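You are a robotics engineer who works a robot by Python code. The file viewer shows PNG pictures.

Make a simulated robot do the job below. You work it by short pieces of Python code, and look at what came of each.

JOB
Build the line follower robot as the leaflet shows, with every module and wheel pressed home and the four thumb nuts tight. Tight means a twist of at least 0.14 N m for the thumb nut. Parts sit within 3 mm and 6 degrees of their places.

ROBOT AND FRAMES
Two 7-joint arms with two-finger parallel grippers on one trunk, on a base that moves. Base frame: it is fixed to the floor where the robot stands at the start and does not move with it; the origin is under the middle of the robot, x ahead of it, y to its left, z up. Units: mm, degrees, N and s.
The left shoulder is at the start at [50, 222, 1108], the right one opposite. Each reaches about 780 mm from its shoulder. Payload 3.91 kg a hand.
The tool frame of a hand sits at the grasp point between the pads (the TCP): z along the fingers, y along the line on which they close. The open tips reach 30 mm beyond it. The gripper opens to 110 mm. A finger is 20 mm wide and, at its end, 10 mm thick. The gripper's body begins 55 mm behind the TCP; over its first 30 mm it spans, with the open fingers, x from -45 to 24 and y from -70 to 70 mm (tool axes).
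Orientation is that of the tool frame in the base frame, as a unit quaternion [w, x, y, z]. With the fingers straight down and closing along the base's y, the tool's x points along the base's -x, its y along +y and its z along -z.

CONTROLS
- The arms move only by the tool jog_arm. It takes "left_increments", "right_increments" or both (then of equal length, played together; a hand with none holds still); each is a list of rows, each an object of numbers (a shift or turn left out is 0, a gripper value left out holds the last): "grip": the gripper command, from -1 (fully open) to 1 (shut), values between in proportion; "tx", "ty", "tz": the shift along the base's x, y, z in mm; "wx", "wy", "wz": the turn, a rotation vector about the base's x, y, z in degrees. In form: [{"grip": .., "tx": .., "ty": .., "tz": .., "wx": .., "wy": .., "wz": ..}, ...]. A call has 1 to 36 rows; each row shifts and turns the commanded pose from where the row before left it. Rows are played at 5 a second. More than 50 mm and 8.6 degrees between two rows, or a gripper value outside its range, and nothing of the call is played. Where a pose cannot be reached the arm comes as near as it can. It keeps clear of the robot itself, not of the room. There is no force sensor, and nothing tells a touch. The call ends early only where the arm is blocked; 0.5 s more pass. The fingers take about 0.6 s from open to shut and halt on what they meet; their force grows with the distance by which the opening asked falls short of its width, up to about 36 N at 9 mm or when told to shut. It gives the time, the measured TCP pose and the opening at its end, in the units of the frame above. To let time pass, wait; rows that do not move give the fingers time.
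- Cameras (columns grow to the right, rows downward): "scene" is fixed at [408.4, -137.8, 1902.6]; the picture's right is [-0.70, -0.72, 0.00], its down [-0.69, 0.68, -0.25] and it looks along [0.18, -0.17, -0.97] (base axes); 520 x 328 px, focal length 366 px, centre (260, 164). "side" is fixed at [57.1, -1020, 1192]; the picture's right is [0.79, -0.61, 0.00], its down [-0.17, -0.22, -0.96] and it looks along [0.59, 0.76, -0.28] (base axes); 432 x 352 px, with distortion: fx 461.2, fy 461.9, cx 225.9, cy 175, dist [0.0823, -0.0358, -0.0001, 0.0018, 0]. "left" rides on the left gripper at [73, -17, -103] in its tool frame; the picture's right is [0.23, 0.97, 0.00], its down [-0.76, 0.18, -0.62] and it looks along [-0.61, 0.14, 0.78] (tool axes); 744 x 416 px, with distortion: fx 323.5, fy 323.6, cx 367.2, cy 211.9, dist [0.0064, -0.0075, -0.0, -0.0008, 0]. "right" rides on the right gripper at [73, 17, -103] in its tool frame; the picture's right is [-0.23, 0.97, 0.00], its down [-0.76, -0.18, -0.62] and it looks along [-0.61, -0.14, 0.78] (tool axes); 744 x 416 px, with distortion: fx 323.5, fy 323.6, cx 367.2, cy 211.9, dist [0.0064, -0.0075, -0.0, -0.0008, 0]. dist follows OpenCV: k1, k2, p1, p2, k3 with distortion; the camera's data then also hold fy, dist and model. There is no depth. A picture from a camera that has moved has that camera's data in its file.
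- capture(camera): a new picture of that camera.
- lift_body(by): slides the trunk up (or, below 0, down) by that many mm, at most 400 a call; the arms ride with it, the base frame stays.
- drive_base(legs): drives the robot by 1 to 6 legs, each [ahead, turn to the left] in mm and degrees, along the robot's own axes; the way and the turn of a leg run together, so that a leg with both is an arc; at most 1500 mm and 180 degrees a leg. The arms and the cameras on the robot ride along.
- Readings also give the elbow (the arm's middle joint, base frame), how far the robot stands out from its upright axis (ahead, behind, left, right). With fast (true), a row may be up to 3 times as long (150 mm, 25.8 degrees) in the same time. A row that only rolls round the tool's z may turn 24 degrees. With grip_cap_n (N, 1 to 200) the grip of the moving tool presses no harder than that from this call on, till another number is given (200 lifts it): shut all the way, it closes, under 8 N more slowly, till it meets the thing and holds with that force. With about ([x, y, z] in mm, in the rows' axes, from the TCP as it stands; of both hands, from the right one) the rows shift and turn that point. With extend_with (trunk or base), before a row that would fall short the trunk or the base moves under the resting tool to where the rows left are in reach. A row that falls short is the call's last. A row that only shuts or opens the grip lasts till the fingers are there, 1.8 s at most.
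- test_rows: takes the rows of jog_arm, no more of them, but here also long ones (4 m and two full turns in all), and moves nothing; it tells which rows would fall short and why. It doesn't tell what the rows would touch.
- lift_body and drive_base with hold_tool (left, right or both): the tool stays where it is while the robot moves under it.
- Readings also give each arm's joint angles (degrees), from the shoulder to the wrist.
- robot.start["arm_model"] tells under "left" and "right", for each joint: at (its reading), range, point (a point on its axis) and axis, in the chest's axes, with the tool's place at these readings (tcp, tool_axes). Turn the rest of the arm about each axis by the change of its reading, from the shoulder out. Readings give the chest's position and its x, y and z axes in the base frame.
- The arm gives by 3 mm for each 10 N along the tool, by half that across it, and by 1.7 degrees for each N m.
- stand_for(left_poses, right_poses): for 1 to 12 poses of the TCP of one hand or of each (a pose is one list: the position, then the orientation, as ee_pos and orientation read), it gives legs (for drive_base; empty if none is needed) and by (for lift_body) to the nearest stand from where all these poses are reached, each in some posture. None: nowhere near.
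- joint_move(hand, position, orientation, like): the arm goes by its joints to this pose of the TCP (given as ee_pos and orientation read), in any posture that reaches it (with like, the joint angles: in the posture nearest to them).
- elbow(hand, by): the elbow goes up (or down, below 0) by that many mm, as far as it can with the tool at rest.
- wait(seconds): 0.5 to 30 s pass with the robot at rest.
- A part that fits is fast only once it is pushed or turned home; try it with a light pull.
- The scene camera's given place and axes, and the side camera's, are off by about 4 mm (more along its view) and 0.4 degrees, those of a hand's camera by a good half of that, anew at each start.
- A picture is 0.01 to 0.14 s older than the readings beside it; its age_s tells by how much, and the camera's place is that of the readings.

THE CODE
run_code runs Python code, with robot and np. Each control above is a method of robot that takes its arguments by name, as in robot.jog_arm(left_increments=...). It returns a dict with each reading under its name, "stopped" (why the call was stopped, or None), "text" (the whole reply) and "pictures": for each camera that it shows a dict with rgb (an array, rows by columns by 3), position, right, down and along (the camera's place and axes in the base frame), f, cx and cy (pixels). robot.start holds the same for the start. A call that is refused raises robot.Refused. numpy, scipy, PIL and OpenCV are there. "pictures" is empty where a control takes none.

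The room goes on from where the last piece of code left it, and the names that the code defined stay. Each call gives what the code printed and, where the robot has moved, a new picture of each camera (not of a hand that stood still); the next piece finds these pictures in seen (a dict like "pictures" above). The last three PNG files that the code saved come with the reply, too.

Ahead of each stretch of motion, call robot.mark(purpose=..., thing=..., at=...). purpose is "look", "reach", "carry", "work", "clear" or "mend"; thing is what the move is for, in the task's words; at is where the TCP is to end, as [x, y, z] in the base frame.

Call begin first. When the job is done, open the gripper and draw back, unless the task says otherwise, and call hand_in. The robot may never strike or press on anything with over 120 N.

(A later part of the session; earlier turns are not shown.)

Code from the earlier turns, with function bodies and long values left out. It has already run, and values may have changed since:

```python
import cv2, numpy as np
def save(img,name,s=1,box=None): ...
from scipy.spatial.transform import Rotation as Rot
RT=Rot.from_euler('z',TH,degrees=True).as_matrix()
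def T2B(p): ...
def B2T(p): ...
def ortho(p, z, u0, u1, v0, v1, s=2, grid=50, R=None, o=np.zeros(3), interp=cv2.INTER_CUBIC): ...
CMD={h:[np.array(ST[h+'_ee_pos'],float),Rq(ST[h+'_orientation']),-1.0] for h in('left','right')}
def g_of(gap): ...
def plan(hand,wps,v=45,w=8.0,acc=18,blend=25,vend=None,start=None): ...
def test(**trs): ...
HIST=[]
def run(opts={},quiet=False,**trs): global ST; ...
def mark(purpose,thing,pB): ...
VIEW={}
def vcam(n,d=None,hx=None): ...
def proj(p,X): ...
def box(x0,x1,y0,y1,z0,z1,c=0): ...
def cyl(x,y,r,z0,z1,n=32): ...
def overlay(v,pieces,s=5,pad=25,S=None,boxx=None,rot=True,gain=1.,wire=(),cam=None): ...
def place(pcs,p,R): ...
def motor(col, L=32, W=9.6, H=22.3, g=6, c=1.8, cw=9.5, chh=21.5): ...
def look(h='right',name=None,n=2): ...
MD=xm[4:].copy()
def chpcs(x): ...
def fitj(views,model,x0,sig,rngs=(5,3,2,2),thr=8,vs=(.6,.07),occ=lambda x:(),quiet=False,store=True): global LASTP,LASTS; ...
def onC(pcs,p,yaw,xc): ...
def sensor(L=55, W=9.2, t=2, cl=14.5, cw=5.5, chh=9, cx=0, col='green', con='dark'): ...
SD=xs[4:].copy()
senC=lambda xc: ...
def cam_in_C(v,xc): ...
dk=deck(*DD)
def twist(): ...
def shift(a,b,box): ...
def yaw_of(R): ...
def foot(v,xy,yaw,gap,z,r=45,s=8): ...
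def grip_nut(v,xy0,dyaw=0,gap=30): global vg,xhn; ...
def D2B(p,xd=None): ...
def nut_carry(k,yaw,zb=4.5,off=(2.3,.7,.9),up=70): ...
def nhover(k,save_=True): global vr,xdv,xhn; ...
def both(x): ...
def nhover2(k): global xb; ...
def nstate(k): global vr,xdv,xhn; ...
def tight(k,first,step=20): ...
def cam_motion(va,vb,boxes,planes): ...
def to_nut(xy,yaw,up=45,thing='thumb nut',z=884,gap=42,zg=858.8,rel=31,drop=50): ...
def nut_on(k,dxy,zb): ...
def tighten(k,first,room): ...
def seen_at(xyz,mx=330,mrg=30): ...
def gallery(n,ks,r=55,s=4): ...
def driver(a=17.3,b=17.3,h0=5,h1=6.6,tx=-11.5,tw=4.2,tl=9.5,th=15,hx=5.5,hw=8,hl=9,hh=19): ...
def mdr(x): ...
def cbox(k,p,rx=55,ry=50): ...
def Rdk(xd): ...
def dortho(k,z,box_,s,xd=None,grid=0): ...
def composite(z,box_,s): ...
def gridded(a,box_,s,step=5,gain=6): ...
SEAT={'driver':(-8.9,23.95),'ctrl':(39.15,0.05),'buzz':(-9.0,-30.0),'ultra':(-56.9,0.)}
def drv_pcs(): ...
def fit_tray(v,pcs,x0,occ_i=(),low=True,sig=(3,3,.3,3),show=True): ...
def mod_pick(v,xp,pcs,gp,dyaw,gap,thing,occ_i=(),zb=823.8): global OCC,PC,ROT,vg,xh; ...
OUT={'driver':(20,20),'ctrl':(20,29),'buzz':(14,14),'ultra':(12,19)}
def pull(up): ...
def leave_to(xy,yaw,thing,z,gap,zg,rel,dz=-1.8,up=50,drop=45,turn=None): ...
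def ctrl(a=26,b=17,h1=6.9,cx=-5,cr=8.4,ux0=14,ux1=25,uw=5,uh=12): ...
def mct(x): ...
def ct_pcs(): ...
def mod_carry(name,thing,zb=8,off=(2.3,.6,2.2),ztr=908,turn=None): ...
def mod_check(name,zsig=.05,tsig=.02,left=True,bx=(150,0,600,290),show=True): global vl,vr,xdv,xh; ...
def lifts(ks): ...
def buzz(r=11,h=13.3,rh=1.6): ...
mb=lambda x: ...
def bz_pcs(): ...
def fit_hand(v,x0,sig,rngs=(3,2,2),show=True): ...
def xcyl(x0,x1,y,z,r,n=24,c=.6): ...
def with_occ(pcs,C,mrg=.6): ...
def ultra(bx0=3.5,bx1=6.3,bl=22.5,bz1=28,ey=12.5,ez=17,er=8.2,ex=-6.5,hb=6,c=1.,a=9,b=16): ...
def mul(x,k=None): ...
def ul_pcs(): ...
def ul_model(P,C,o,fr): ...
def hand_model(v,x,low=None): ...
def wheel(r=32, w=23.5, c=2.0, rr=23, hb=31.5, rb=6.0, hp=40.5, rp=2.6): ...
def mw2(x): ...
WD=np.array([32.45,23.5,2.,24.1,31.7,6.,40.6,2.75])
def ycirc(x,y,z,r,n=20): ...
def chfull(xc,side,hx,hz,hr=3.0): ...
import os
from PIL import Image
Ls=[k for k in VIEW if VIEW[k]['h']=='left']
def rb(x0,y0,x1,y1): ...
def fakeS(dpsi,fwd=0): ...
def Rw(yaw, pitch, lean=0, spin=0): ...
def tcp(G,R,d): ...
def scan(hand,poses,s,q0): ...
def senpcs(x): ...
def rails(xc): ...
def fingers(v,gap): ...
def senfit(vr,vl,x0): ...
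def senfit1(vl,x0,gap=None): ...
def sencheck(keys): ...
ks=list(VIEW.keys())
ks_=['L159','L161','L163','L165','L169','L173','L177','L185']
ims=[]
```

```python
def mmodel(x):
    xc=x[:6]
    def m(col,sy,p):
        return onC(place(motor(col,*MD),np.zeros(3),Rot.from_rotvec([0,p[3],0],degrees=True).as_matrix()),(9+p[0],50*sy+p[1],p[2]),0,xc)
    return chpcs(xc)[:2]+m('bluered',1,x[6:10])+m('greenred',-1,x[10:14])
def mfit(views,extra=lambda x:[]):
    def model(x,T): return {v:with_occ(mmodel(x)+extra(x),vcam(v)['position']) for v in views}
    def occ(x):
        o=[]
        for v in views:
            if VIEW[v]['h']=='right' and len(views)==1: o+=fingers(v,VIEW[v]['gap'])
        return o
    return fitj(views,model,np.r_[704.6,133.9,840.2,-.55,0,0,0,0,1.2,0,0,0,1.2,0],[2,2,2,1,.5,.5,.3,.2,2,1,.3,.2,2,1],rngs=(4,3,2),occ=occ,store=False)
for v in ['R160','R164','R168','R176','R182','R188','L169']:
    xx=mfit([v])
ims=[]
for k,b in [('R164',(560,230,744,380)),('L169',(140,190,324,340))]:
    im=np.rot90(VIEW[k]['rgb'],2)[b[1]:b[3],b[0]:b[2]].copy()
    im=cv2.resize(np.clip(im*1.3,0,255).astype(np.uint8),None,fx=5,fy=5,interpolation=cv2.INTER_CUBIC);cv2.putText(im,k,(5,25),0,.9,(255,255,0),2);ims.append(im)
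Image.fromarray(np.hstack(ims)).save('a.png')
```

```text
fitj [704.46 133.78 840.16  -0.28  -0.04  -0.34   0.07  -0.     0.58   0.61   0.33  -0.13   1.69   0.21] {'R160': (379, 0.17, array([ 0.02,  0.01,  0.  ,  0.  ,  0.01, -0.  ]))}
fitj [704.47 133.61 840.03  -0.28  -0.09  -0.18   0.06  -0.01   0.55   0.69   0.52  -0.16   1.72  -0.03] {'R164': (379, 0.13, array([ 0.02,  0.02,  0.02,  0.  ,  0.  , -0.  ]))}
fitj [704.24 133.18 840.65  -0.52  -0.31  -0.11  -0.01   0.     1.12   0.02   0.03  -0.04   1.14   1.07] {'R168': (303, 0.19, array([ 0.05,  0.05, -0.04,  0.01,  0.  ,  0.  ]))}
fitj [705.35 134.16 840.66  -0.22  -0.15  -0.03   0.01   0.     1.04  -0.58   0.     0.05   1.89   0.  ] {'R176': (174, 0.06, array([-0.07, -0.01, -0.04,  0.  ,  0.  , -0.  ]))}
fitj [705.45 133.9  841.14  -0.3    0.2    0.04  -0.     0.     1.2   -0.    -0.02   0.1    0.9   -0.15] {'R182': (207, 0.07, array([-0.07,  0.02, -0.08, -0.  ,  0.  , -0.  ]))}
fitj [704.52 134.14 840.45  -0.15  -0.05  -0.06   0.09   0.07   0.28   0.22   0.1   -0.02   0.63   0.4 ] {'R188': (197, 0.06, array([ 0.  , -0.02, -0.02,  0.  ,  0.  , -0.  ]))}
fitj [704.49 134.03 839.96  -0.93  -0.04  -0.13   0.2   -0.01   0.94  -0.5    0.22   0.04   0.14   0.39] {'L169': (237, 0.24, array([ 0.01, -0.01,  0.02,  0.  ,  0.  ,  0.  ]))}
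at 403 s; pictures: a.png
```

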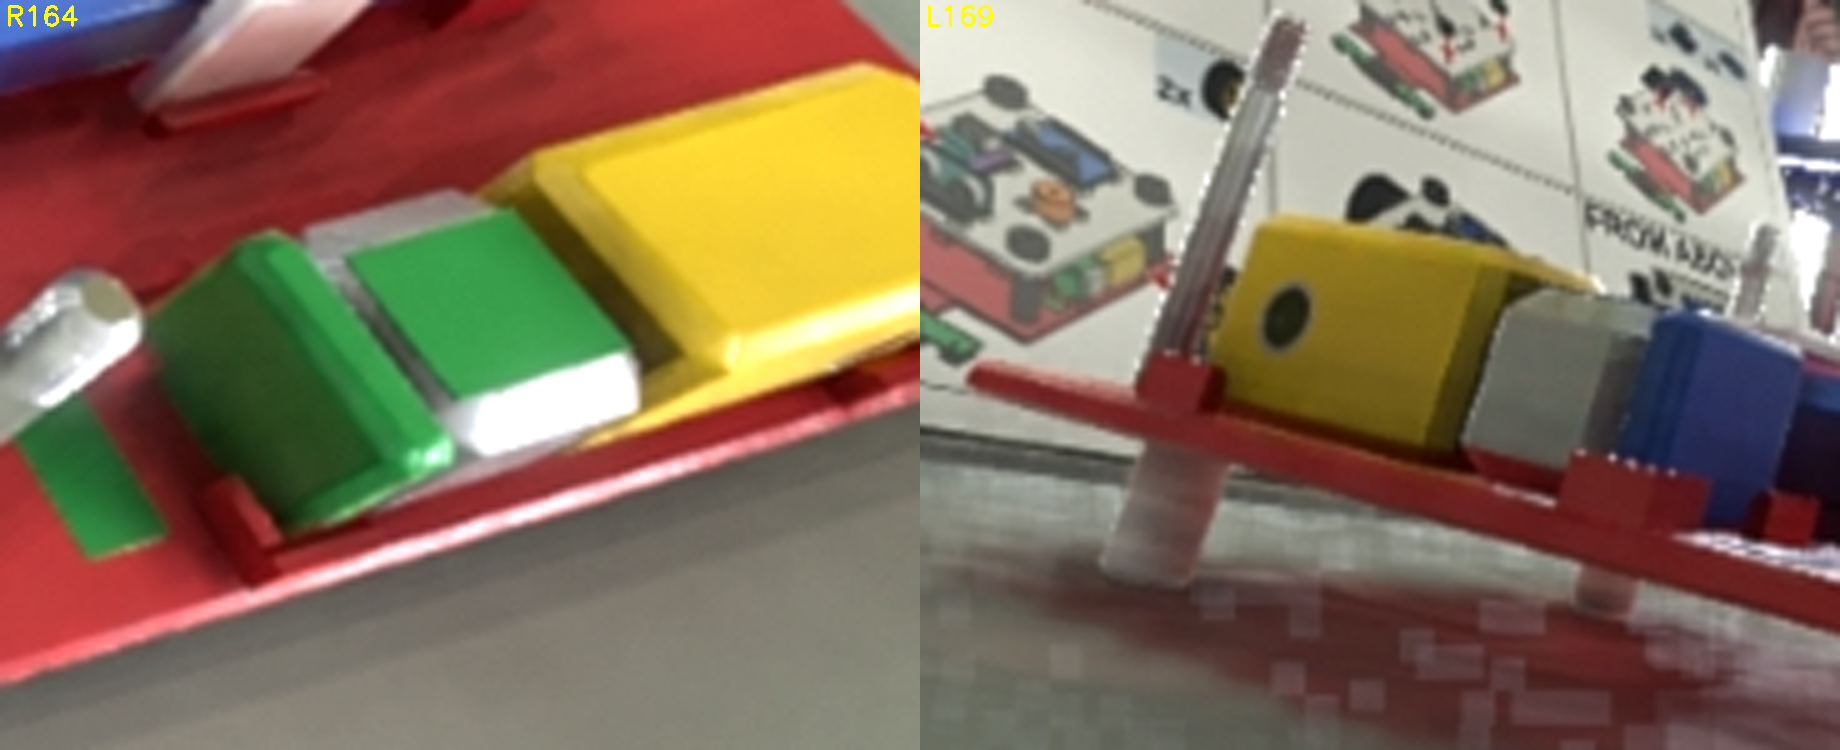

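```python
def spacers(xc): return onC([(cyl(px,py,6.6,0,35.5,16),None) for px in(-57,59.1) for py in(-50.2,50.2)],(0,0,0),0,xc)
def deckN(xc,z=38.9): return [(p[0],None) for p in onC(dk[:1],(1.05,-.4,z),0,xc)]
def batN(xc): return onC([(box(-32,34,-19,19,0,19,2),None)],(0,0,0),0,xc)
ims=[]
for v in ['L198','L204']:
    xx=mfit([v],extra=lambda x:spacers(x[:6])+[(p[0],None) for p in senC(x[:6])])
for k,b in [('L204',(315,220,375,280)),('L204',(420,240,480,300))]:
    a=overlay(k,LASTP[k][:6],14,boxx=rb(*b),S=LASTS[k],gain=1.6);c=overlay(k,[],14,boxx=rb(*b),gain=1.8);ims.append(np.vstack([a,c]))
Image.fromarray(np.hstack(ims)).save('a.png')
```

```text
fitj [704.74 135.24 838.7   -0.8   -0.12   0.48  -0.09   0.21   2.14  -0.3   -0.02  -0.23   3.79   2.17] {'L198': (143, 0.25, array([-0.04, -0.11,  0.13, -0.  , -0.01, -0.  ]))}
fitj [704.98 135.4  838.8   -0.87  -0.12   0.39  -0.1    0.24   1.69   0.3   -0.04  -0.28   1.2   -0.08] {'L204': (131, 0.27, array([-0.07, -0.11,  0.12, -0.  , -0.01, -0.  ]))}
at 403 s; pictures: a.png
```

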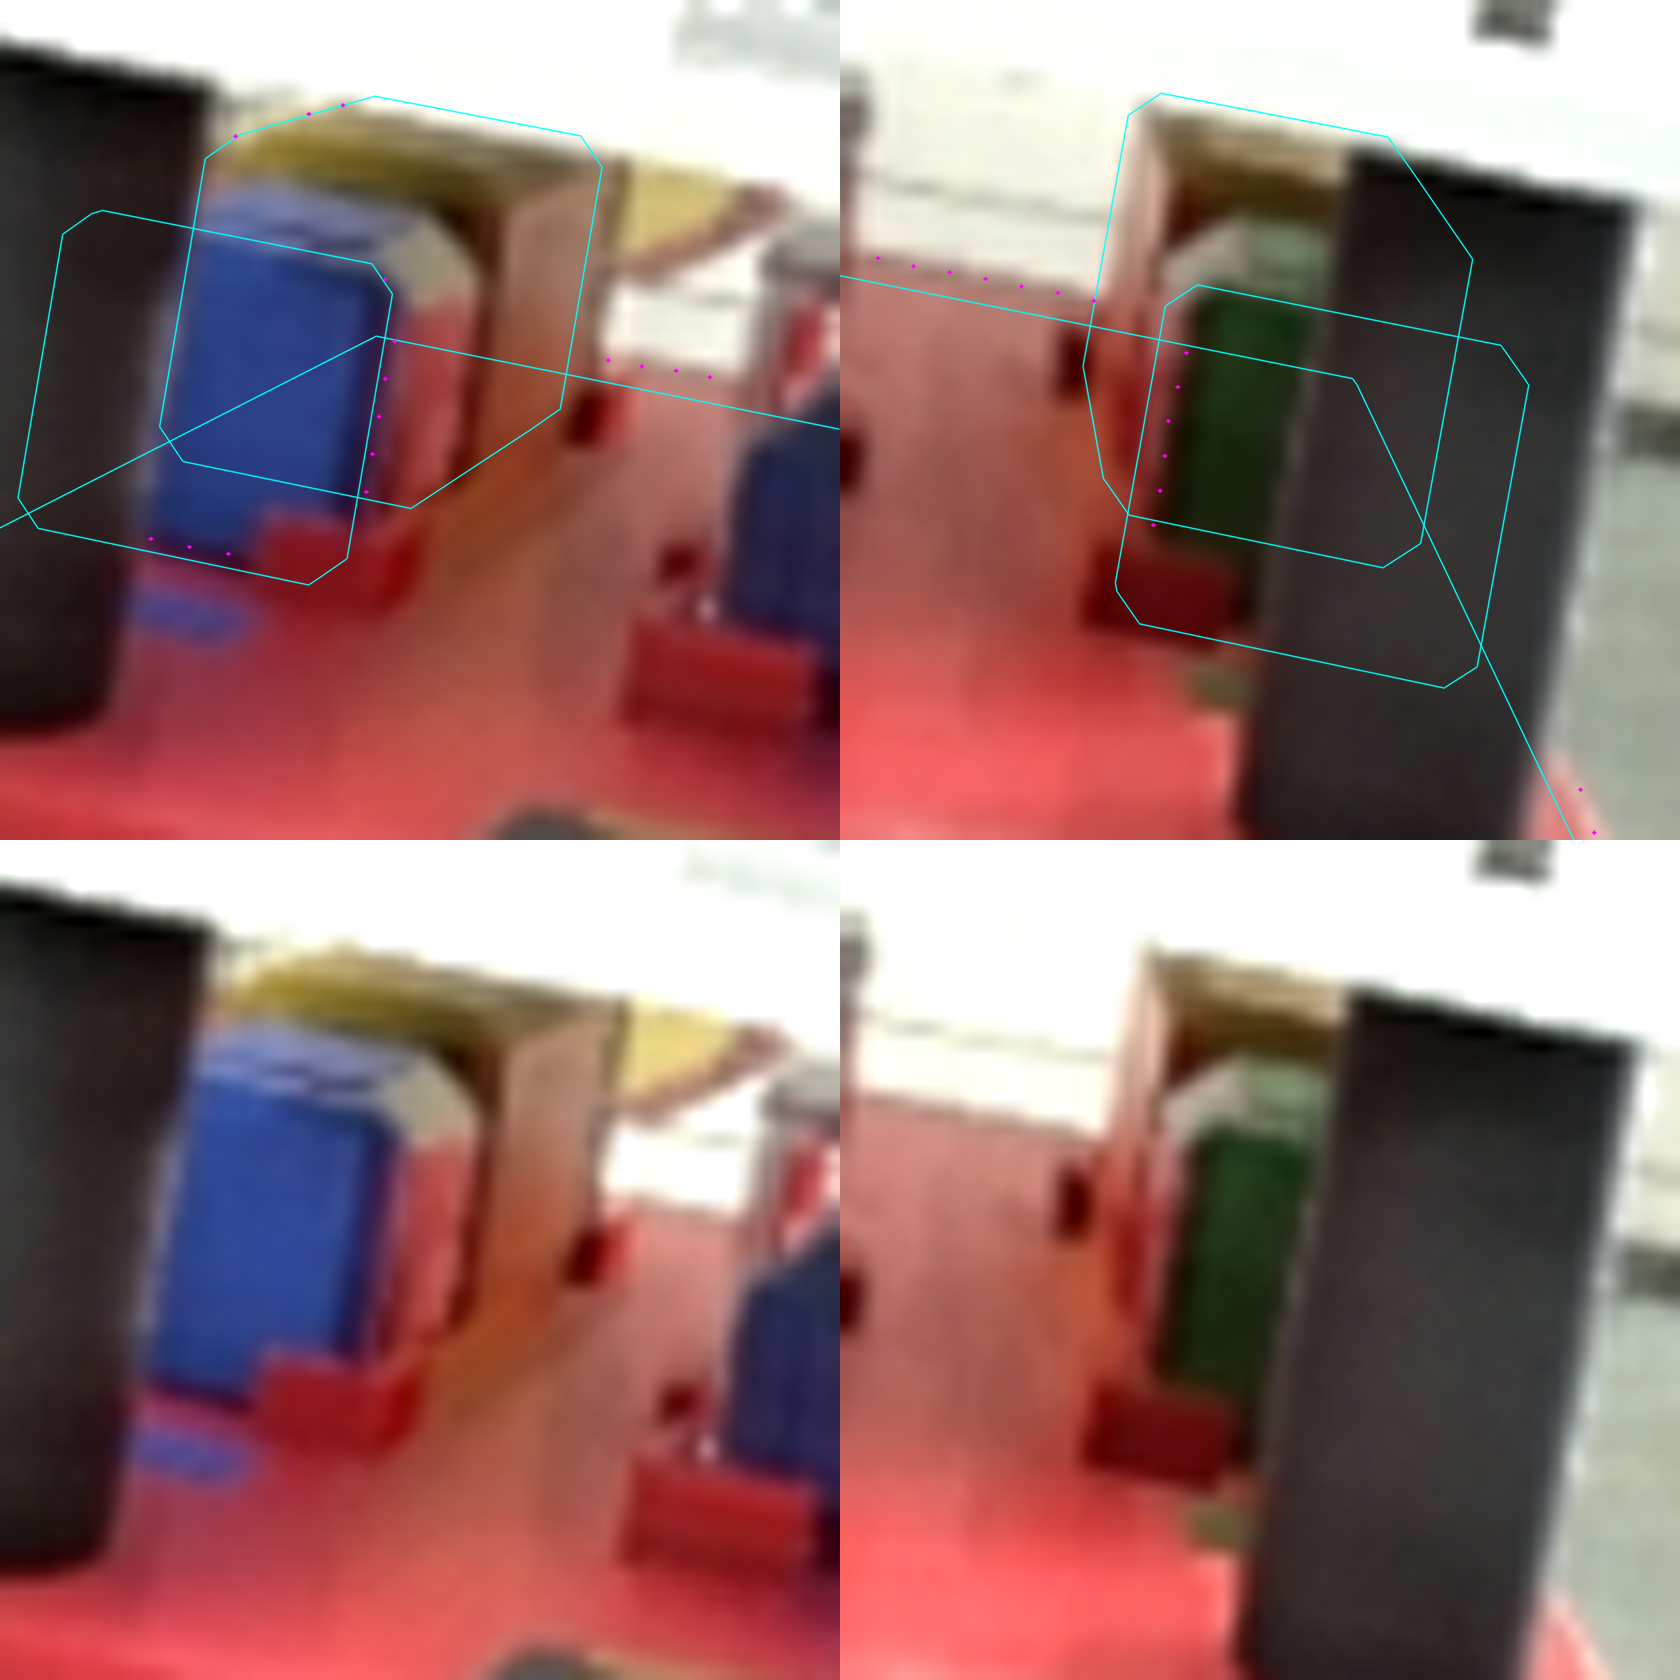

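```python
def rect(v,xc,o,ex,ey,a0,a1,b0,b1,s=20,gain=1.6,grid=None):
    c=cam_in_C(v,xc);A,B_=np.meshgrid(a0+(np.arange(int((a1-a0)*s))+.5)/s,b1-(np.arange(int((b1-b0)*s))+.5)/s)
    X=np.array(o,float)+A[...,None]*np.array(ex,float)+B_[...,None]*np.array(ey,float)
    uv=proj(c,X.reshape(-1,3)).reshape(A.shape+(2,)).astype(np.float32)
    im=cv2.remap(np.clip(VIEW[v]['rgb']*float(gain),0,255).astype(np.uint8),uv[...,0],uv[...,1],cv2.INTER_CUBIC)
    for z in (grid or []): r=int((b1-z)*s);cv2.line(im,(0,r),(im.shape[1],r),(0,255,255),1);cv2.putText(im,'%g'%z,(2,r-2),0,.5,(255,255,0),1)
    return im
xc=np.array([704.98,135.4,838.8,-.87,-.12,.39])
rows=[]
for v in ['L198','L204']:
    rows.append(np.hstack([rect(v,xc,(-23,0,0),(0,sy,0),(0,0,1),28,58,-4,34,grid=[0,5,20,25]) for sy in(1,-1)]))
Image.fromarray(np.hstack(rows)).save('a.png')
```

```text
at 403 s; pictures: none, as the robot has not moved
```

View a.png

```text
The path a.png is not an absolute path, it should start with `/`. Maybe you meant /a.png?
```

```python
print(os.getcwd())
Image.fromarray(np.vstack(rows)).save('b.png')
```

```text
/workdir/runs/start0
at 403 s; pictures: b.png
```

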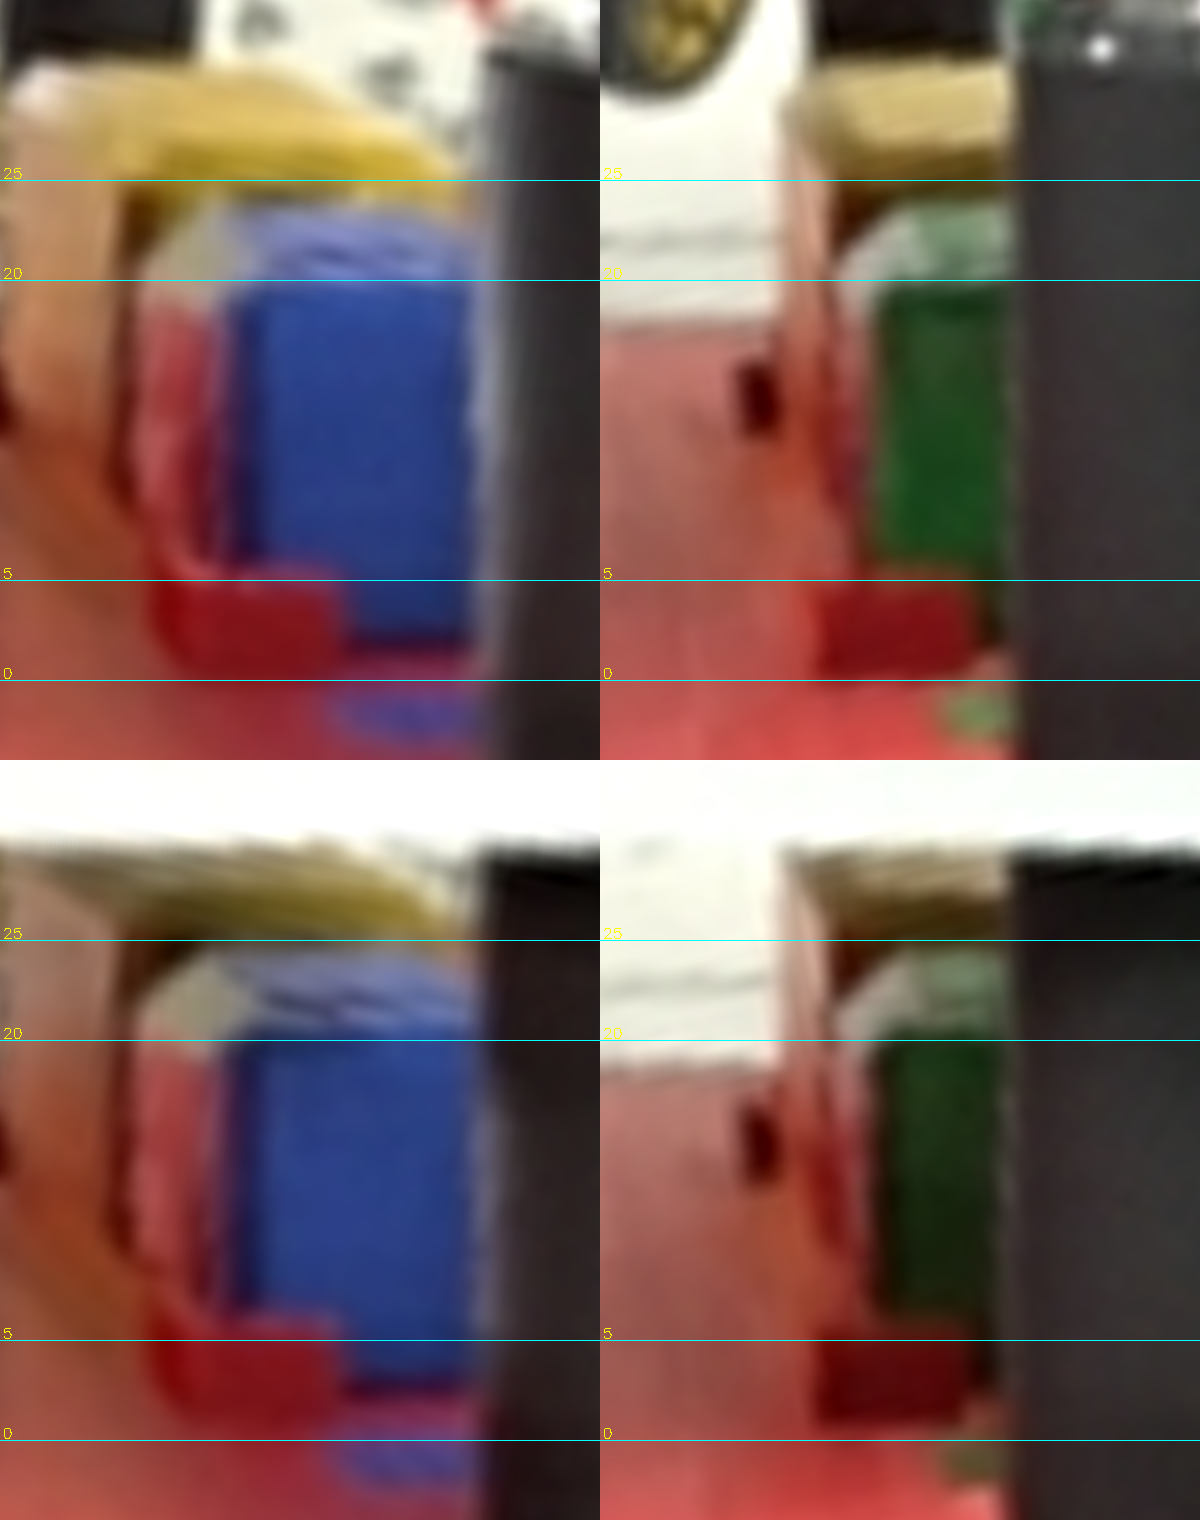

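```python
for i,(c,r) in enumerate(HIST):
    if r['time_s']>330: print(i,r['time_s'],B2T(c['right'][0]).round(1),'read z %.1f'%r['right_ee_pos'][2],'d %.1f'%(r['right_ee_pos'][2]-c['right'][0][2]),r['right_finger_gap'])
for k in ks:
    V=VIEW[k]
    if V['h']=='right' and k[1:].isdigit() and int(k[1:])>=290: print(k,B2T(V['P']).round(1),'cmd z %.1f g %.2f'%(V['cmd'][0][2],V['cmd'][2]))
print(SEAT,OUT)
```

```text
116 331.0 [759.8  79.4 915. ] read z 916.3 d 1.3 19.8
117 334.4 [759.8  79.4 915. ] read z 915.6 d 0.6 19.8
118 339.3 [759.8  79.4 914.4] read z 916.8 d 2.4 20.2
119 342.7 [759.8  79.4 914.4] read z 916.9 d 2.5 20.2
120 347.2 [759.8  79.4 913.8] read z 917.1 d 3.3 19.6
121 349.7 [759.8  79.4 913.8] read z 916.9 d 3.1 20.1
122 350.4 [759.8  79.4 913.8] read z 917.0 d 3.2 19.5
123 354.1 [ 738.  -390.1  890. ] read z 891.5 d 1.5 33.4
124 355.5 [ 736.8 -390.1  859.9] read z 860.8 d 0.9 19.3
125 359.3 [700.7 155.4 923.3] read z 926.2 d 2.9 19.3
126 360.8 [699.8 155.2 907.6] read z 918.1 d 10.5 19.3
127 361.6 [699.8 155.2 917.8] read z 918.1 d 0.3 19.3
128 362.3 [699.8 155.2 920. ] read z 922.0 d 2.0 19.3
129 363.8 [700.3 154.8 903.8] read z 917.9 d 14.1 19.3
130 365.0 [700.3 154.8 917.7] read z 918.0 d 0.3 19.3
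131 368.2 [714.5 -73.9 885. ] read z 886.5 d 1.5 46.2
132 369.6 [713.1 -73.9 860.9] read z 863.3 d 2.4 31.3
133 372.3 [743.2 129.6 923.6] read z 925.3 d 1.7 31.3
134 373.9 [742.6 129.  907.3] read z 919.4 d 12.1 31.3
135 374.8 [742.6 129.  919. ] read z 919.4 d 0.4 31.3
136 375.3 [742.6 129.  919.9] read z 919.9 d 0.0 31.3
137 379.2 [549.2 -62.  886. ] read z 888.4 d 2.4 36.4
138 380.6 [548.2 -63.2 858.3] read z 859.8 d 1.5 20.1
139 382.8 [692.7 101.5 921. ] read z 924.3 d 3.3 20.1
140 384.4 [691.5 101.3 905.1] read z 915.3 d 10.2 20.1
141 385.4 [691.5 101.3 914.9] read z 914.6 d -0.3 20.1
142 390.0 [ 569.2 -284.   903. ] read z 905.2 d 2.2 62.2
143 392.0 [ 566.5 -286.2  864.6] read z 866.4 d 1.8 43.8
144 395.3 [649.5 132.8 926.8] read z 929.3 d 2.5 43.8
145 397.0 [648.6 133.8 911.5] read z 923.0 d 11.5 43.8
146 397.9 [648.6 133.8 922.1] read z 921.6 d -0.5 43.8
147 398.5 [648.6 133.8 919.5] read z 921.5 d 2.0 43.8
148 399.2 [648.6 133.8 917.5] read z 921.5 d 4.0 43.8
149 400.4 [648.6 133.8 917.5] read z 921.5 d 4.0 43.8
150 401.3 [648.6 133.8 917.5] read z 921.5 d 4.0 43.8
151 402.1 [648.6 133.8 919.5] read z 921.5 d 2.0 43.8
152 403.0 [648.6 133.8 919.5] read z 924.0 d 4.5 43.8
R290 [761.8  79.8 916.7] cmd z 913.8 g 1.00
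R292 [ 741.  -390.4  891.7] cmd z 890.0 g 0.38
R293 [ 740.3 -389.9  861.6] cmd z 859.9 g 1.00
R294 [703.9 155.6 925.6] cmd z 923.3 g 1.00
R296 [703.3 155.8 917.7] cmd z 907.6 g 1.00
R298 [703.3 155.8 917.7] cmd z 917.8 g 1.00
R300 [701.7 155.9 922.3] cmd z 920.0 g 1.00
R302 [703.4 155.9 917.8] cmd z 903.8 g 1.00
R304 [703.9 156.1 917.6] cmd z 917.7 g 1.00
R306 [717.  -72.4 886.7] cmd z 885.0 g 0.16
R307 [716.7 -72.  862.6] cmd z 860.9 g 1.00
R308 [745.8 131.  925.4] cmd z 923.6 g 1.00
R310 [745.4 131.6 918.6] cmd z 907.3 g 1.00
R312 [745.5 131.6 918.6] cmd z 919.0 g 1.00
R314 [746.5 129.7 920. ] cmd z 919.9 g 1.00
R316 [552.4 -61.  888. ] cmd z 886.0 g 0.35
R317 [550.6 -62.9 859.3] cmd z 858.3 g 1.00
R318 [696.6 102.6 923.9] cmd z 921.0 g 1.00
R320 [695.2 102.6 915.2] cmd z 905.1 g 1.00
R322 [694.8 101.8 915.1] cmd z 914.9 g 1.00
R324 [ 572.6 -283.   905.5] cmd z 903.0 g -0.13
R325 [ 569.  -285.4  866.4] cmd z 864.6 g 1.00
R326 [652.9 133.6 929.5] cmd z 926.8 g 1.00
R328 [652.  133.8 922.6] cmd z 911.5 g 1.00
R330 [652.2 133.9 921.8] cmd z 922.1 g 1.00
R335 [652.2 133.9 921.8] cmd z 922.1 g 1.00
R338 [651.7 134.8 922. ] cmd z 919.5 g 1.00
R340 [651.7 134.8 922. ] cmd z 917.5 g 1.00
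R342 [651.6 134.8 921.9] cmd z 917.5 g 1.00
R344 [651.5 134.8 922. ] cmd z 917.5 g 1.00
R346 [651.6 134.8 921.9] cmd z 919.5 g 1.00
R348 [652.6 134.3 923.4] cmd z 919.5 g 1.00
{'driver': (-8.9, 23.95), 'ctrl': (39.15, 0.05), 'buzz': (-9.0, -30.0), 'ultra': (-56.9, 0.0)} {'driver': (20, 20), 'ctrl': (20, 29), 'buzz': (14, 14), 'ultra': (12, 19)}
at 403 s; pictures: none, as the robot has not moved
```

```python
for k in [k for k in Ls if k[1:].isdigit() and 206<int(k[1:])<=336]:
    try: a=shift('L206',k,rb(305,270,335,292));b=shift('L206',k,rb(398,287,422,310));c=shift('L206',k,rb(245,240,290,275));d=shift('L206',k,rb(465,288,510,325));e=shift('L206',k,rb(455,225,492,283))
    except Exception: print(k,'x');continue
    i=ks.index(k) if k in ks else -1;prev=[q for q in ks[max(0,i-2):i+2] if VIEW[q]['h']=='right']
    print(k,'lipL',a.round(1),'lipR',b.round(1),'board',c.round(1),d.round(1),'spacer',e.round(1),B2T(VIEW[k]['P']-VIEW[k]['cmd'][0]).round(1),[(q,B2T(VIEW[q]['P']).round(0).tolist(),B2T(VIEW[q]['P']-VIEW[q]['cmd'][0]).round(1).tolist(),VIEW[q]['gap']) for q in prev[:1]])
```

```text
L209 lipL [0.6 0.4] lipR [-0.1 -0. ] board [0.1 0.1] [-0.   0.1] spacer [0.3 0.2] [ 0.3  1.7 -0.1] [('R207', [728.0, -189.0, 859.0], [2.5, 0.3, 0.7], 20.2)]
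L211 lipL [0.2 0.5] lipR [-0.5  0.5] board [0. 0.] [-0.1  0. ] spacer [-0.   0.1] [ 0.3  1.8 -0.1] [('R210', [648.0, 85.0, 921.0], [2.7, 1.6, 1.6], 19.6)]
L213 lipL [-2.4  0.1] lipR [-1.7  0.5] board [-0.1 -0. ] [-0.2  0.1] spacer [-1.   0.3] [0.3 1.5 0.1] [('R212', [647.0, 84.0, 917.0], [2.3, 0.5, -0.1], 19.6)]
L215 lipL [-2.1 -0.2] lipR [-0.3 -0.7] board [-0.1 -0. ] [-0.2  0.1] spacer [-1.1 -0.3] [ 0.4  1.7 -0.1] [('R214', [648.0, 84.0, 919.0], [2.7, 0.4, 1.7], 20.0)]
L217 lipL [-1.5  0.3] lipR [-0.5  0.7] board [ 0. -0.] [-0.2 -0. ] spacer [-0.6 -0.2] [ 0.6  1.7 -0.1] [('R216', [648.0, 85.0, 918.0], [3.1, 0.9, 1.6], 19.8)]
L219 lipL [-1.3  0.4] lipR [-0.6  0.7] board [ 0.  -0.1] [-0.2  0. ] spacer [-0.3  0.1] [ 0.4  1.8 -0.1] [('R218', [647.0, 85.0, 918.0], [2.0, 1.7, 1.8], 19.7)]
L221 lipL [-2.2  0.1] lipR [-0.9  0. ] board [ 0.  -0.1] [-0.2  0.2] spacer [-1.1  0. ] [0.4 1.7 0. ] [('R220', [647.0, 85.0, 918.0], [1.7, 1.3, 1.6], 19.4)]
L223 lipL [-2.1 -0.1] lipR [-0.3 -0.8] board [ 0.  -0.1] [-0.1  0.1] spacer [-1.1 -0.3] [ 0.5  1.7 -0.1] [('R222', [648.0, 84.0, 919.0], [2.7, 0.3, 2.5], 20.1)]
L225 lipL [-2.  -0.1] lipR [-0.1 -0.8] board [ 0.  -0.1] [-0.1  0.2] spacer [-1.3 -0.5] [ 0.3  1.7 -0.1] [('R224', [647.0, 84.0, 918.0], [1.7, 0.5, 2.4], 20.1)]
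L227 lipL [-1.7 -0. ] lipR [ 0.3 -0.3] board [ 0.1 -0.1] [-0.2  0.2] spacer [-1.  -0.2] [ 0.4  1.7 -0.1] [('R226', [647.0, 85.0, 914.0], [1.7, 1.0, 1.6], 19.9)]
L229 lipL [-1.6  0. ] lipR [-0.  -0.4] board [ 0.  -0.1] [-0.2  0.2] spacer [-0.7 -0.1] [ 0.3  1.7 -0.1] [('R228', [647.0, 84.0, 914.0], [2.1, 0.6, 1.0], 19.5)]
L231 lipL [-2.4 -0.1] lipR [-0.6 -0.2] board [ 0.  -0.1] [-0.3  0.1] spacer [-1.1 -0.5] [ 0.6  1.6 -0. ] [('R230', [647.0, 84.0, 914.0], [2.1, 0.4, 1.2], 19.5)]
L233 lipL [-2.4 -0.1] lipR [-0.6 -0.2] board [ 0.  -0.1] [-0.3  0.1] spacer [-1.1 -0.5] [ 0.6  1.6 -0. ] [('R232', [647.0, 84.0, 914.0], [2.1, 0.4, 1.2], 19.5)]
L235 lipL [0.4 0.6] lipR [-0.1 -0.1] board [ 0.  -0.1] [-0.2  0.2] spacer [-1.4 -0.5] [ 0.4  1.9 -0.1] [('R234', [647.0, 84.0, 914.0], [2.1, -0.3, 1.0], 19.4)]
L237 lipL [0.8 0.6] lipR [-0.1 -0.2] board [ 0.1 -0.1] [-0.2  0.1] spacer [-1.6 -0.7] [ 1.   1.5 -0.4] [('R236', [647.0, 83.0, 914.0], [1.8, -0.5, 1.4], 20.1)]
L239 lipL [0.5 0.7] lipR [-0.3  0.1] board [ 0. -0.] [-0.2  0.1] spacer [-0.7 -0.8] [ 0.9  1.1 -0.4] [('R238', [646.0, 84.0, 914.0], [1.4, -0.3, 1.1], 19.4)]
L241 lipL [-0.3  0.6] lipR [0.1 0. ] board [ 0.1 -0.1] [-0.2  0.1] spacer [-1.1 -0.5] [ 0.2  0.8 -0.3] [('R240', [559.0, -149.0, 885.0], [0.7, 0.9, 0.9], 42.3)]
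L245 lipL [-0.2  0.4] lipR [-0.   0.2] board [ 0.1 -0. ] [-0.1  0. ] spacer [-1.  -0.4] [ 0.2  0.8 -0.3] [('R243', [764.0, 180.0, 929.0], [0.8, -0.1, 2.3], 19.9)]
L248 lipL [0.5 0.6] lipR [0.3 0.4] board [ 0.1 -0.1] [-0.2  0. ] spacer [-0.5 -0.1] [ 0.6  1.1 -0.4] [('R247', [766.0, 180.0, 919.0], [1.8, -0.4, 1.9], 20.1)]
L259 lipL [0.6 0.6] lipR [0.3 0.2] board [ 0.2 -0.1] [0.1 0.2] spacer [ 0.2 -0.1] [ 0.3  1.2 -0.2] [('R257', [767.0, 181.0, 917.0], [2.4, 0.4, 2.2], 19.7)]
L276 lipL [1.  0.5] lipR [0.2 0.3] board [ 0.2 -0.1] [-0.1  0.3] spacer [-1.5 -0.3] [-0.1  1.2 -0.3] [('R274', [650.0, 184.0, 915.0], [2.4, -0.4, 2.1], 20.2)]
L291 lipL [0.3 1.1] lipR [-0.2  0.2] board [0.1 0.2] [0.  0.6] spacer [-1.1 -0.2] [ 0.1  1.1 -0.5] [('R289', [763.0, 80.0, 917.0], [2.8, 0.5, 2.8], 20.1)]
L295 lipL [0.4 0.9] lipR [-0.   0.4] board [0.2 0.2] [0.1 0.7] spacer [-1.1 -0.1] [ 0.1  0.7 -0.4] [('R293', [740.0, -390.0, 862.0], [3.5, 0.3, 1.7], 19.3)]
L297 lipL [0.6 0.7] lipR [-0.  -0.1] board [0.2 0.1] [0.  0.6] spacer [-0.9 -0.9] [ 0.   0.4 -0.4] [('R296', [703.0, 156.0, 918.0], [3.5, 0.6, 10.1], 19.3)]
L299 lipL [0.3 1.4] lipR [-0.2  0.1] board [0.2 0.2] [0.  0.6] spacer [-1. -0.] [ 0.4  0.1 -0.7] [('R298', [703.0, 156.0, 918.0], [3.5, 0.7, -0.1], 19.3)]
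L301 lipL [-0.2  0.6] lipR [-0.7  0.2] board [0.2 0.2] [-0.   0.5] spacer [-1.1 -0.3] [ 0.4  0.2 -0.5] [('R300', [702.0, 156.0, 922.0], [1.9, 0.8, 2.3], 19.3)]
L303 lipL [0.6 0.4] lipR [0.1 0.4] board [0.2 0.1] [0.1 0.6] spacer [-0. -1.] [ 0.8  0.4 -0.6] [('R302', [703.0, 156.0, 918.0], [3.2, 1.1, 14.0], 19.3)]
L305 lipL [0.2 1. ] lipR [-0.3  0.6] board [0.3 0.2] [0.2 0.7] spacer [-0.6 -0.3] [ 0.6  0.4 -0.7] [('R304', [704.0, 156.0, 918.0], [3.6, 1.2, -0.1], 19.3)]
L309 lipL [-0.3  0.9] lipR [-0.4  0.3] board [0.1 0.2] [0.  0.6] spacer [-1.  -0.1] [ 0.4  0.6 -0.9] [('R307', [717.0, -72.0, 863.0], [3.6, 1.9, 1.6], 31.3)]
L311 lipL [-0.2  0.3] lipR [-0.3 -0.2] board [0.1 0.2] [0.2 0.7] spacer [-0.5 -1.1] [ 0.4  0.3 -0.2] [('R310', [745.0, 132.0, 919.0], [2.8, 2.6, 11.4], 31.3)]
L313 lipL [-0.3  1.3] lipR [-0.4  0.6] board [0.1 0.2] [0.  0.7] spacer [-0.8  0.3] [ 0.6  0.6 -1.2] [('R312', [745.0, 132.0, 919.0], [2.9, 2.6, -0.4], 31.3)]
L315 lipL [-0.3  1.2] lipR [-0.3  0. ] board [0.1 0.2] [0.  0.8] spacer [-1.  0.] [0.8 1.2 0.1] [('R314', [746.0, 130.0, 920.0], [3.9, 0.7, 0.2], 31.3)]
L319 lipL [-0.9  0.7] lipR [-0.6  0.5] board [0.1 0.2] [-0.1  0.6] spacer [-1.2 -0. ] [ 0.7  1.2 -1. ] [('R317', [551.0, -63.0, 859.0], [2.5, 0.3, 1.0], 20.1)]
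L321 lipL [-0.2  0.6] lipR [-0.5 -0.2] board [0.1 0.2] [0.2 0.7] spacer [-0.9 -0.9] [ 0.4  1.  -0.6] [('R320', [695.0, 103.0, 915.0], [3.7, 1.3, 10.1], 20.1)]
L323 lipL [-0.8  0.3] lipR [-0.6  0.3] board [0.1 0.2] [-0.   0.6] spacer [-1.4  0.3] [ 0.6  1.1 -0.9] [('R322', [695.0, 102.0, 915.0], [3.2, 0.5, 0.2], 20.1)]
L327 lipL [-0.6  0.5] lipR [-0.6 -0.1] board [0.2 0.2] [-0.1  0.6] spacer [-1.3 -0.4] [ 0.6  1.1 -0.8] [('R325', [569.0, -285.0, 866.0], [2.6, 0.8, 1.9], 43.8)]
L329 lipL [ 0.2 -0.1] lipR [-0.3 -0.1] board [0.2 0.1] [0.  0.6] spacer [-0.2 -1. ] [-0.5  0.5 -0.7] [('R328', [652.0, 134.0, 923.0], [3.4, 0.0, 11.2], 43.8)]
L331 lipL [0.4 1.2] lipR [-0.3  0.6] board [0.2 0.2] [-0.   0.7] spacer [-0.6  0.3] [ 1.2  1.4 -0.8] [('R330', [652.0, 134.0, 922.0], [3.6, 0.0, -0.2], 43.8)]
L336 lipL [0.5 1.4] lipR [-0.3  0.6] board [0.2 0.2] [-0.   0.7] spacer [-0.6  0.3] [ 1.2  1.4 -0.8] [('R335', [652.0, 134.0, 922.0], [3.6, 0.0, -0.2], 43.8)]
at 403 s; pictures: none, as the robot has not moved
```

```python
xc=np.array([705.39,133.78,840.62,-1.75,.04,-.02])
a=rect('L345',xc,(-121,0,0),(0,-1,0),(0,0,1),-40,40,-8,12,s=20,gain=1.9,grid=[-4,0,4])
b=rect('L345',xc,(-114.9,0,0),(0,-1,0),(0,0,1),-40,40,-8,12,s=20,gain=1.9,grid=[-4,0,4])
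xc2=np.array([704.07,133.79,839.31,-1.67,0,.68]);xc2=senfit1('L339',np.r_[xc,-105.5,-.7,8.3,0,0,0],28.8)[:6]
c=rect('L339',xc2,(-121,0,0),(0,-1,0),(0,0,1),-40,40,-8,16,s=20,gain=1.9,grid=[-4,0,4])
Image.fromarray(np.vstack([a,b,c])).save('c.png')
print(cam_in_C('L345',xc)['position'])
```

```text
fit [ 705.32  133.25  839.91   -2.08   -0.07    0.04 -105.65   -0.98    8.51    0.19   -0.06   -0.56] {'L339': (220, 0.19)}
[-248.55  -17.16   40.91]
at 403 s; pictures: c.png
```

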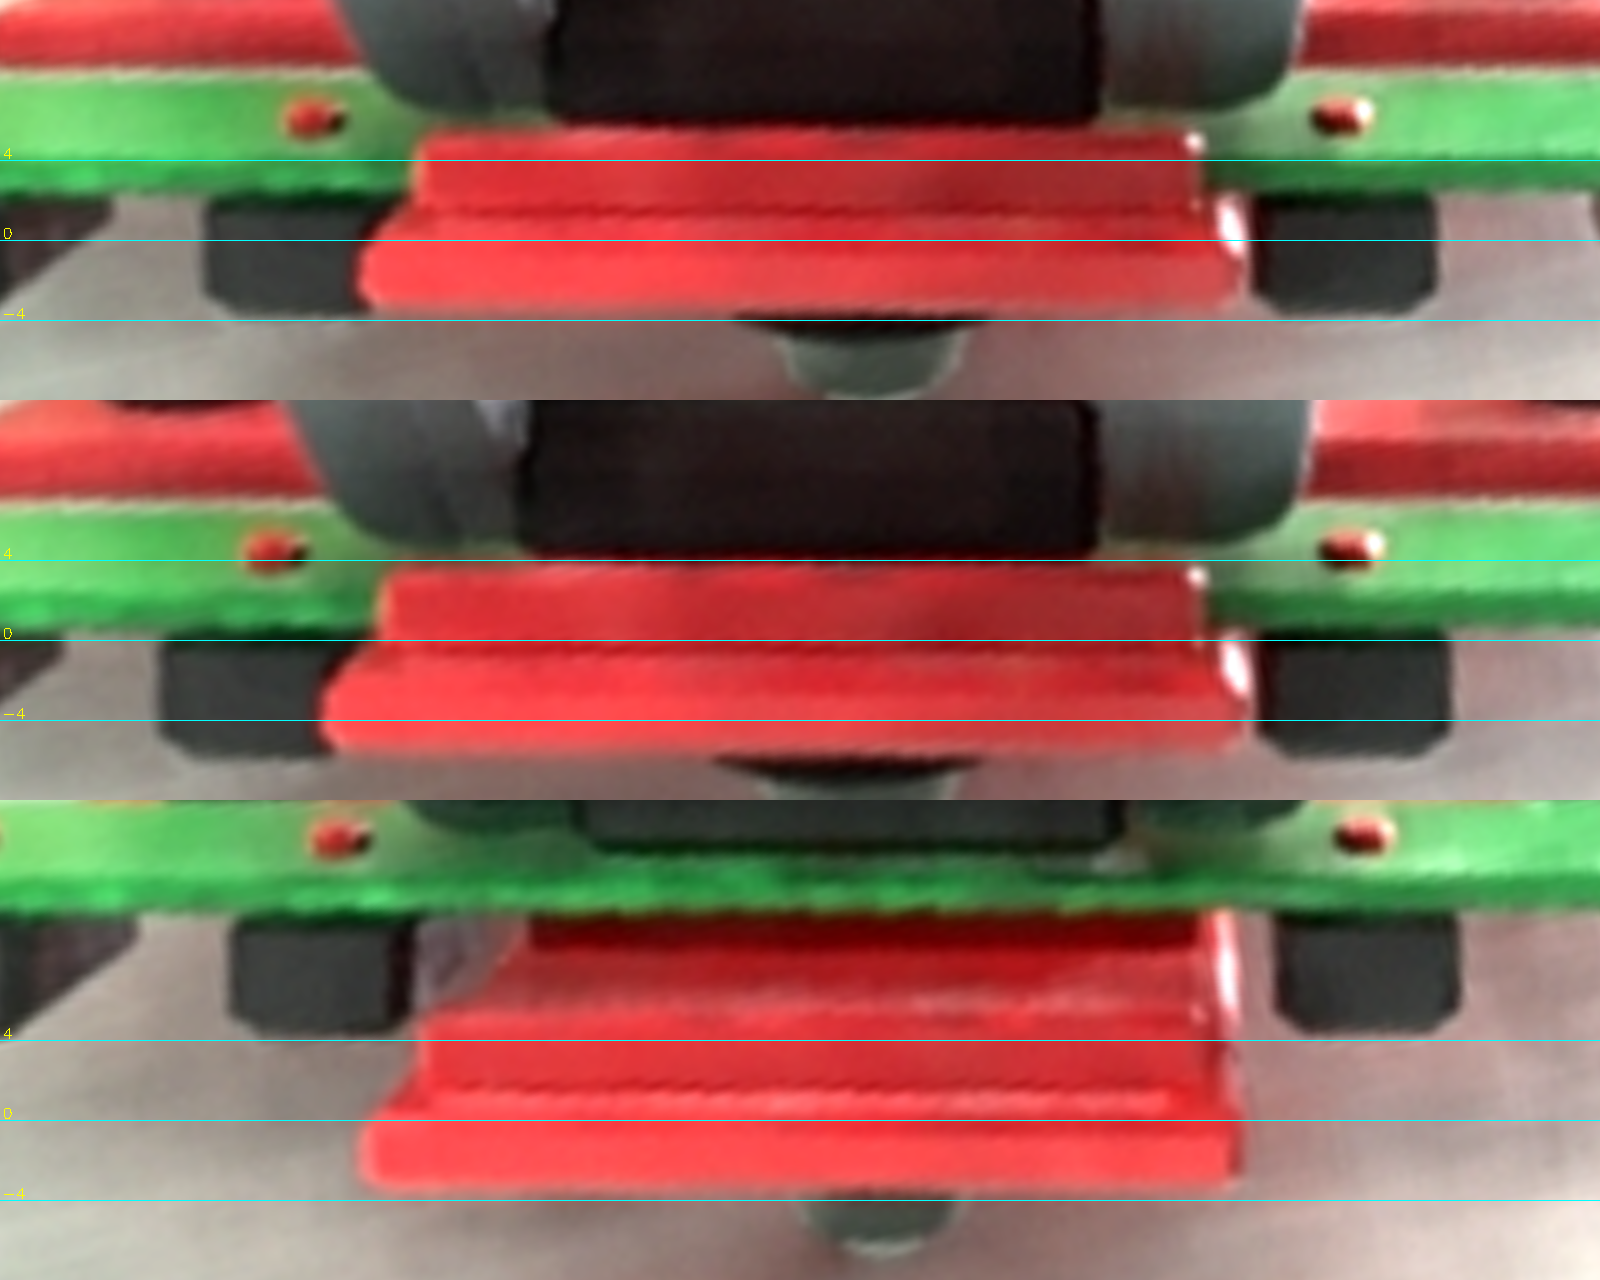

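```python
for k in ['R328','R335','R338','R344','R348']:
    print(k,'module',shift('R330',k,rb(333,243,428,285)).round(2),'base',shift('R330',k,rb(372,270,415,290)).round(2),'nutL',shift('R330',k,rb(240,262,298,322)).round(2),'nutR',shift('R330',k,rb(457,222,506,276)).round(2),'buzz',shift('R330',k,rb(383,160,425,208)).round(2))
ims=[]
for k in ['R328','R330','R348']:
    im=np.rot90(VIEW[k]['rgb'],2)[215:315,320:440].copy()
    im=cv2.resize(im,None,fx=5,fy=5,interpolation=cv2.INTER_CUBIC);cv2.putText(im,k,(5,25),0,.9,(255,255,0),2);ims.append(im)
Image.fromarray(np.hstack(ims)).save('a.png')
```

```text
R328 module [-0.05 -0.09] base [0.18 0.01] nutL [-0.01 -0.04] nutR [-0.03  0.19] buzz [-0.09 -0.04]
R335 module [0.01 0.  ] base [-0.03 -0.  ] nutL [ 0. -0.] nutR [ 0. -0.] buzz [-0.  0.]
R338 module [-0.01 -0.05] base [0.1  0.06] nutL [ 0.   -0.13] nutR [-0.01  0.21] buzz [0.21 0.03]
R344 module [-0.07 -0.02] base [0.03 0.09] nutL [ 0.01 -0.16] nutR [0.01 0.24] buzz [ 0.22 -0.06]
R348 module [-0.06 -0.01] base [ 0.04 -0.03] nutL [ 0.06 -0.14] nutR [-0.04  0.17] buzz [ 0.2  -0.09]
at 403 s; pictures: a.png
```

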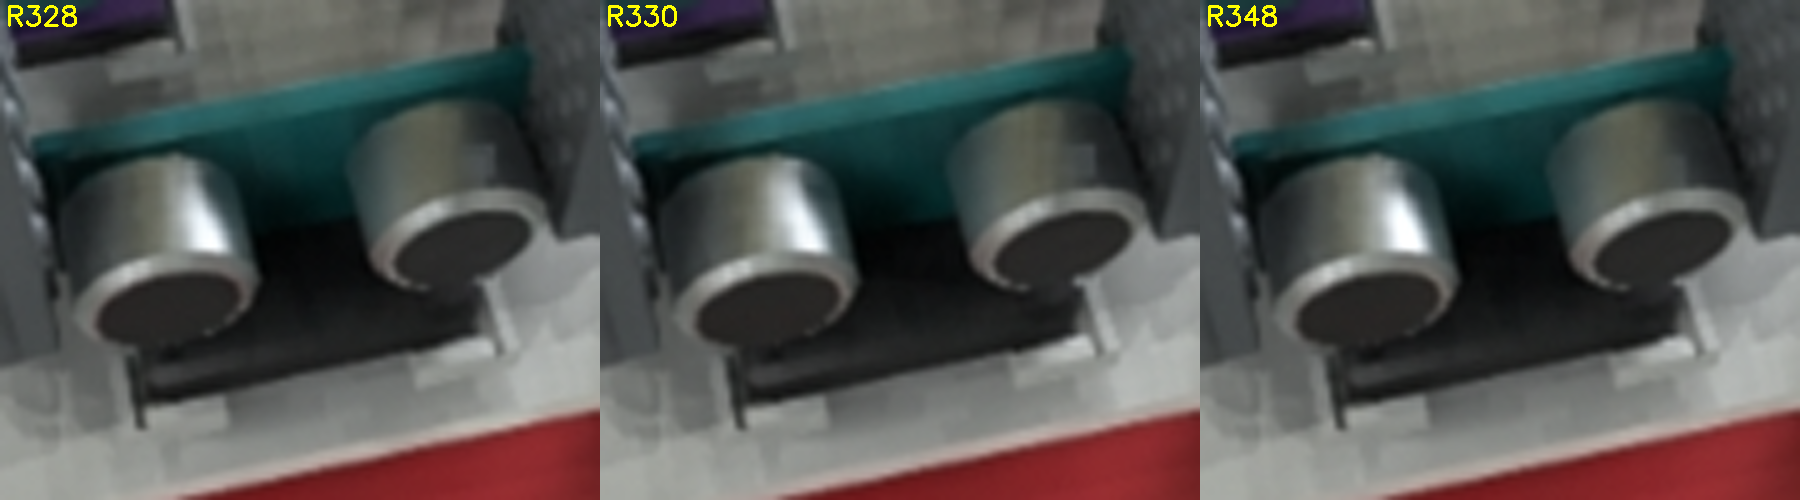

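```python
pl,Rl,_=CMD['left'];pl=pl+[0,0,-2.0];pr_,Rr_,_=CMD['right']
trL=[(pl,Rl,1.0),(pl,Rl,g_of(40)),(pl,Rl,g_of(40))]
trL+=plan('left',[(pl+T2B((-10,0,14)),Rl,g_of(42)),(pl+T2B((-30,0,56)),Rl,g_of(82))],v=22,acc=8,blend=8,start=trL[-1])
trR=[(pr_,Rr_,1.0),(pr_,Rr_,g_of(52)),(pr_,Rr_,g_of(52))]
trR+=plan('right',[(pr_+[0,0,24],Rr_,g_of(52)),(pr_+[0,0,56],Rr_,g_of(82))],v=22,acc=8,blend=0,start=trR[-1])
print(test(left=trL,right=trR)['text'],len(trL),len(trR))
mark('clear','line sensor and ultrasonic module',trR[-1][0]);run(left=trL,right=trR)
vl=look('left');vr=look('right');xs7=senfit1(vl,np.r_[704.6,133.9,840.2,-1.6,0,0,-105.7,-.15,1.,0,0,0],82)
```

```text
every row is in reach 9 8
left T [551.79 137.02 928.7 ] read-cmd [0.1  0.8  1.24] rot [-0.03  0.    0.08] gap 81.8 q [114.1, -2.7, -119.5, 111.5, 43.0, -50.3, 106.2]
right T [651.64 133.96 978.3 ] read-cmd [3.01 0.13 2.84] rot [0.23 0.03 0.53] gap 81.6 q [86.5, 39.2, -73.5, 91.1, 87.5, -104.1, 87.3]
fit [ 705.37  134.24  839.05   -1.57   -0.07    0.53 -105.7     0.06    0.6    -0.32    0.04   -2.22] {'L349': (225, 0.06)}
at 405 s; pictures: scene, right, left, side
```

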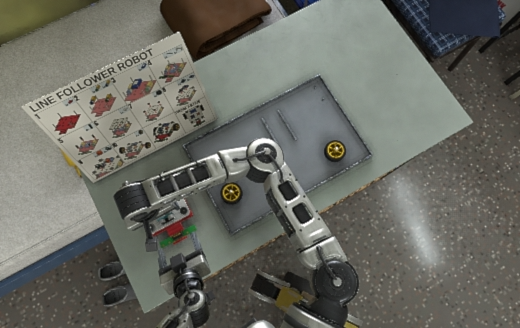

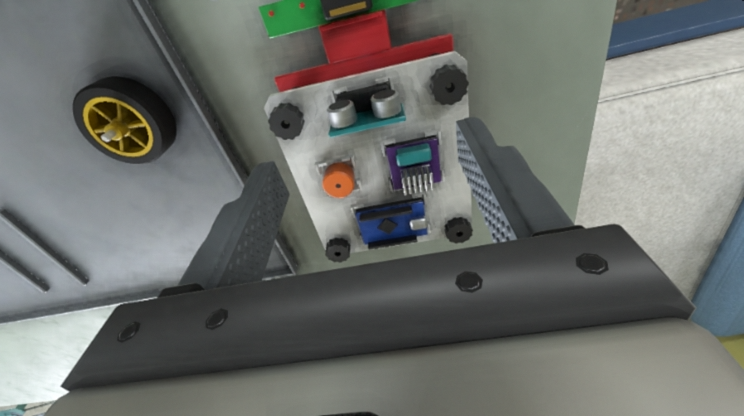

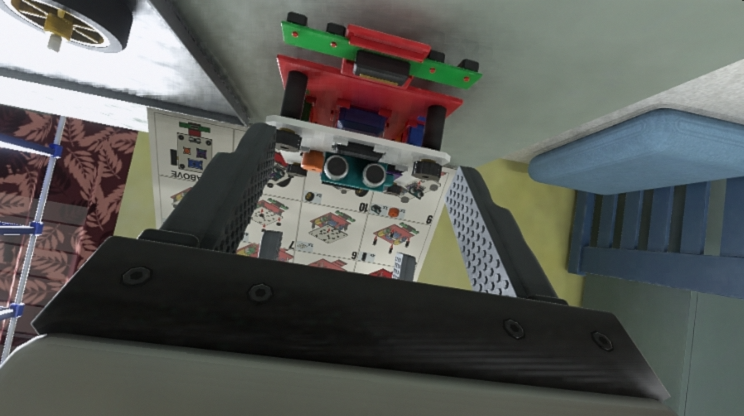

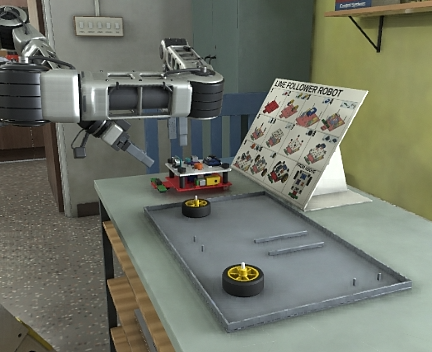

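```python
vs=look('scene')
a=ortho(vcam(vr),819.5,560,900,-120,400,s=2);b=ortho(vcam(vs),819.5,400,940,-520,420,s=1.26)
Image.fromarray(np.hstack([a,b[:a.shape[0]]])).save('a.png')
def deckmodel(x): return chpcs(x[:6])[:2]+onC(dk[:1],(1.05,-.4,38.9),0,x[:6])+onC(sensor(*SD,col='green',con=None),(-105.7,0,.6),0,x[:6])
xcN=fitj([vr,vl],lambda x,T:{v:with_occ(deckmodel(x),vcam(v)['position']) for v in (vr,vl)},np.r_[705,134,840,-1.6,0,0],[2,2,2,1,.3,.3],rngs=(5,3,2),store=False)
def wheelT(x,wd=None): # x: u,v,z of outer face centre, lying pin-up
    return place(wheel(*(WD if wd is None else wd)),T2B(x[:3]),RT)
w2=fitj([vr,vl],lambda x,T:wheelT(x),[634,-55.4,823.5],[3,3,1.5],rngs=(5,3,2),store=False)
save(np.hstack([overlay(vr,wheelT(w2),6,S=LASTS[vr],boxx=(60,60,190,175)),overlay(vl,wheelT(w2),6,S=LASTS[vl],boxx=(0,0,150,115))]),'b.png')
```

```text
fitj [704.5  133.57 840.2   -1.72  -0.1    0.32] {'R350': (317, 0.21, array([ 0.28,  0.37, -0.43,  0.  , -0.1 , -0.03])), 'L349': (321, 0.29, array([-0.22, -0.34,  0.41, -0.  ,  0.06,  0.02]))}
fitj [634.11 -55.15 823.29] {'R350': (157, 0.18, array([ 0.32,  0.35,  0.28,  0.02, -0.01,  0.01])), 'L349': (53, 0.24, array([-0.33, -0.36, -0.25,  0.  ,  0.  , -0.02]))}
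at 405 s; pictures: b.png
```

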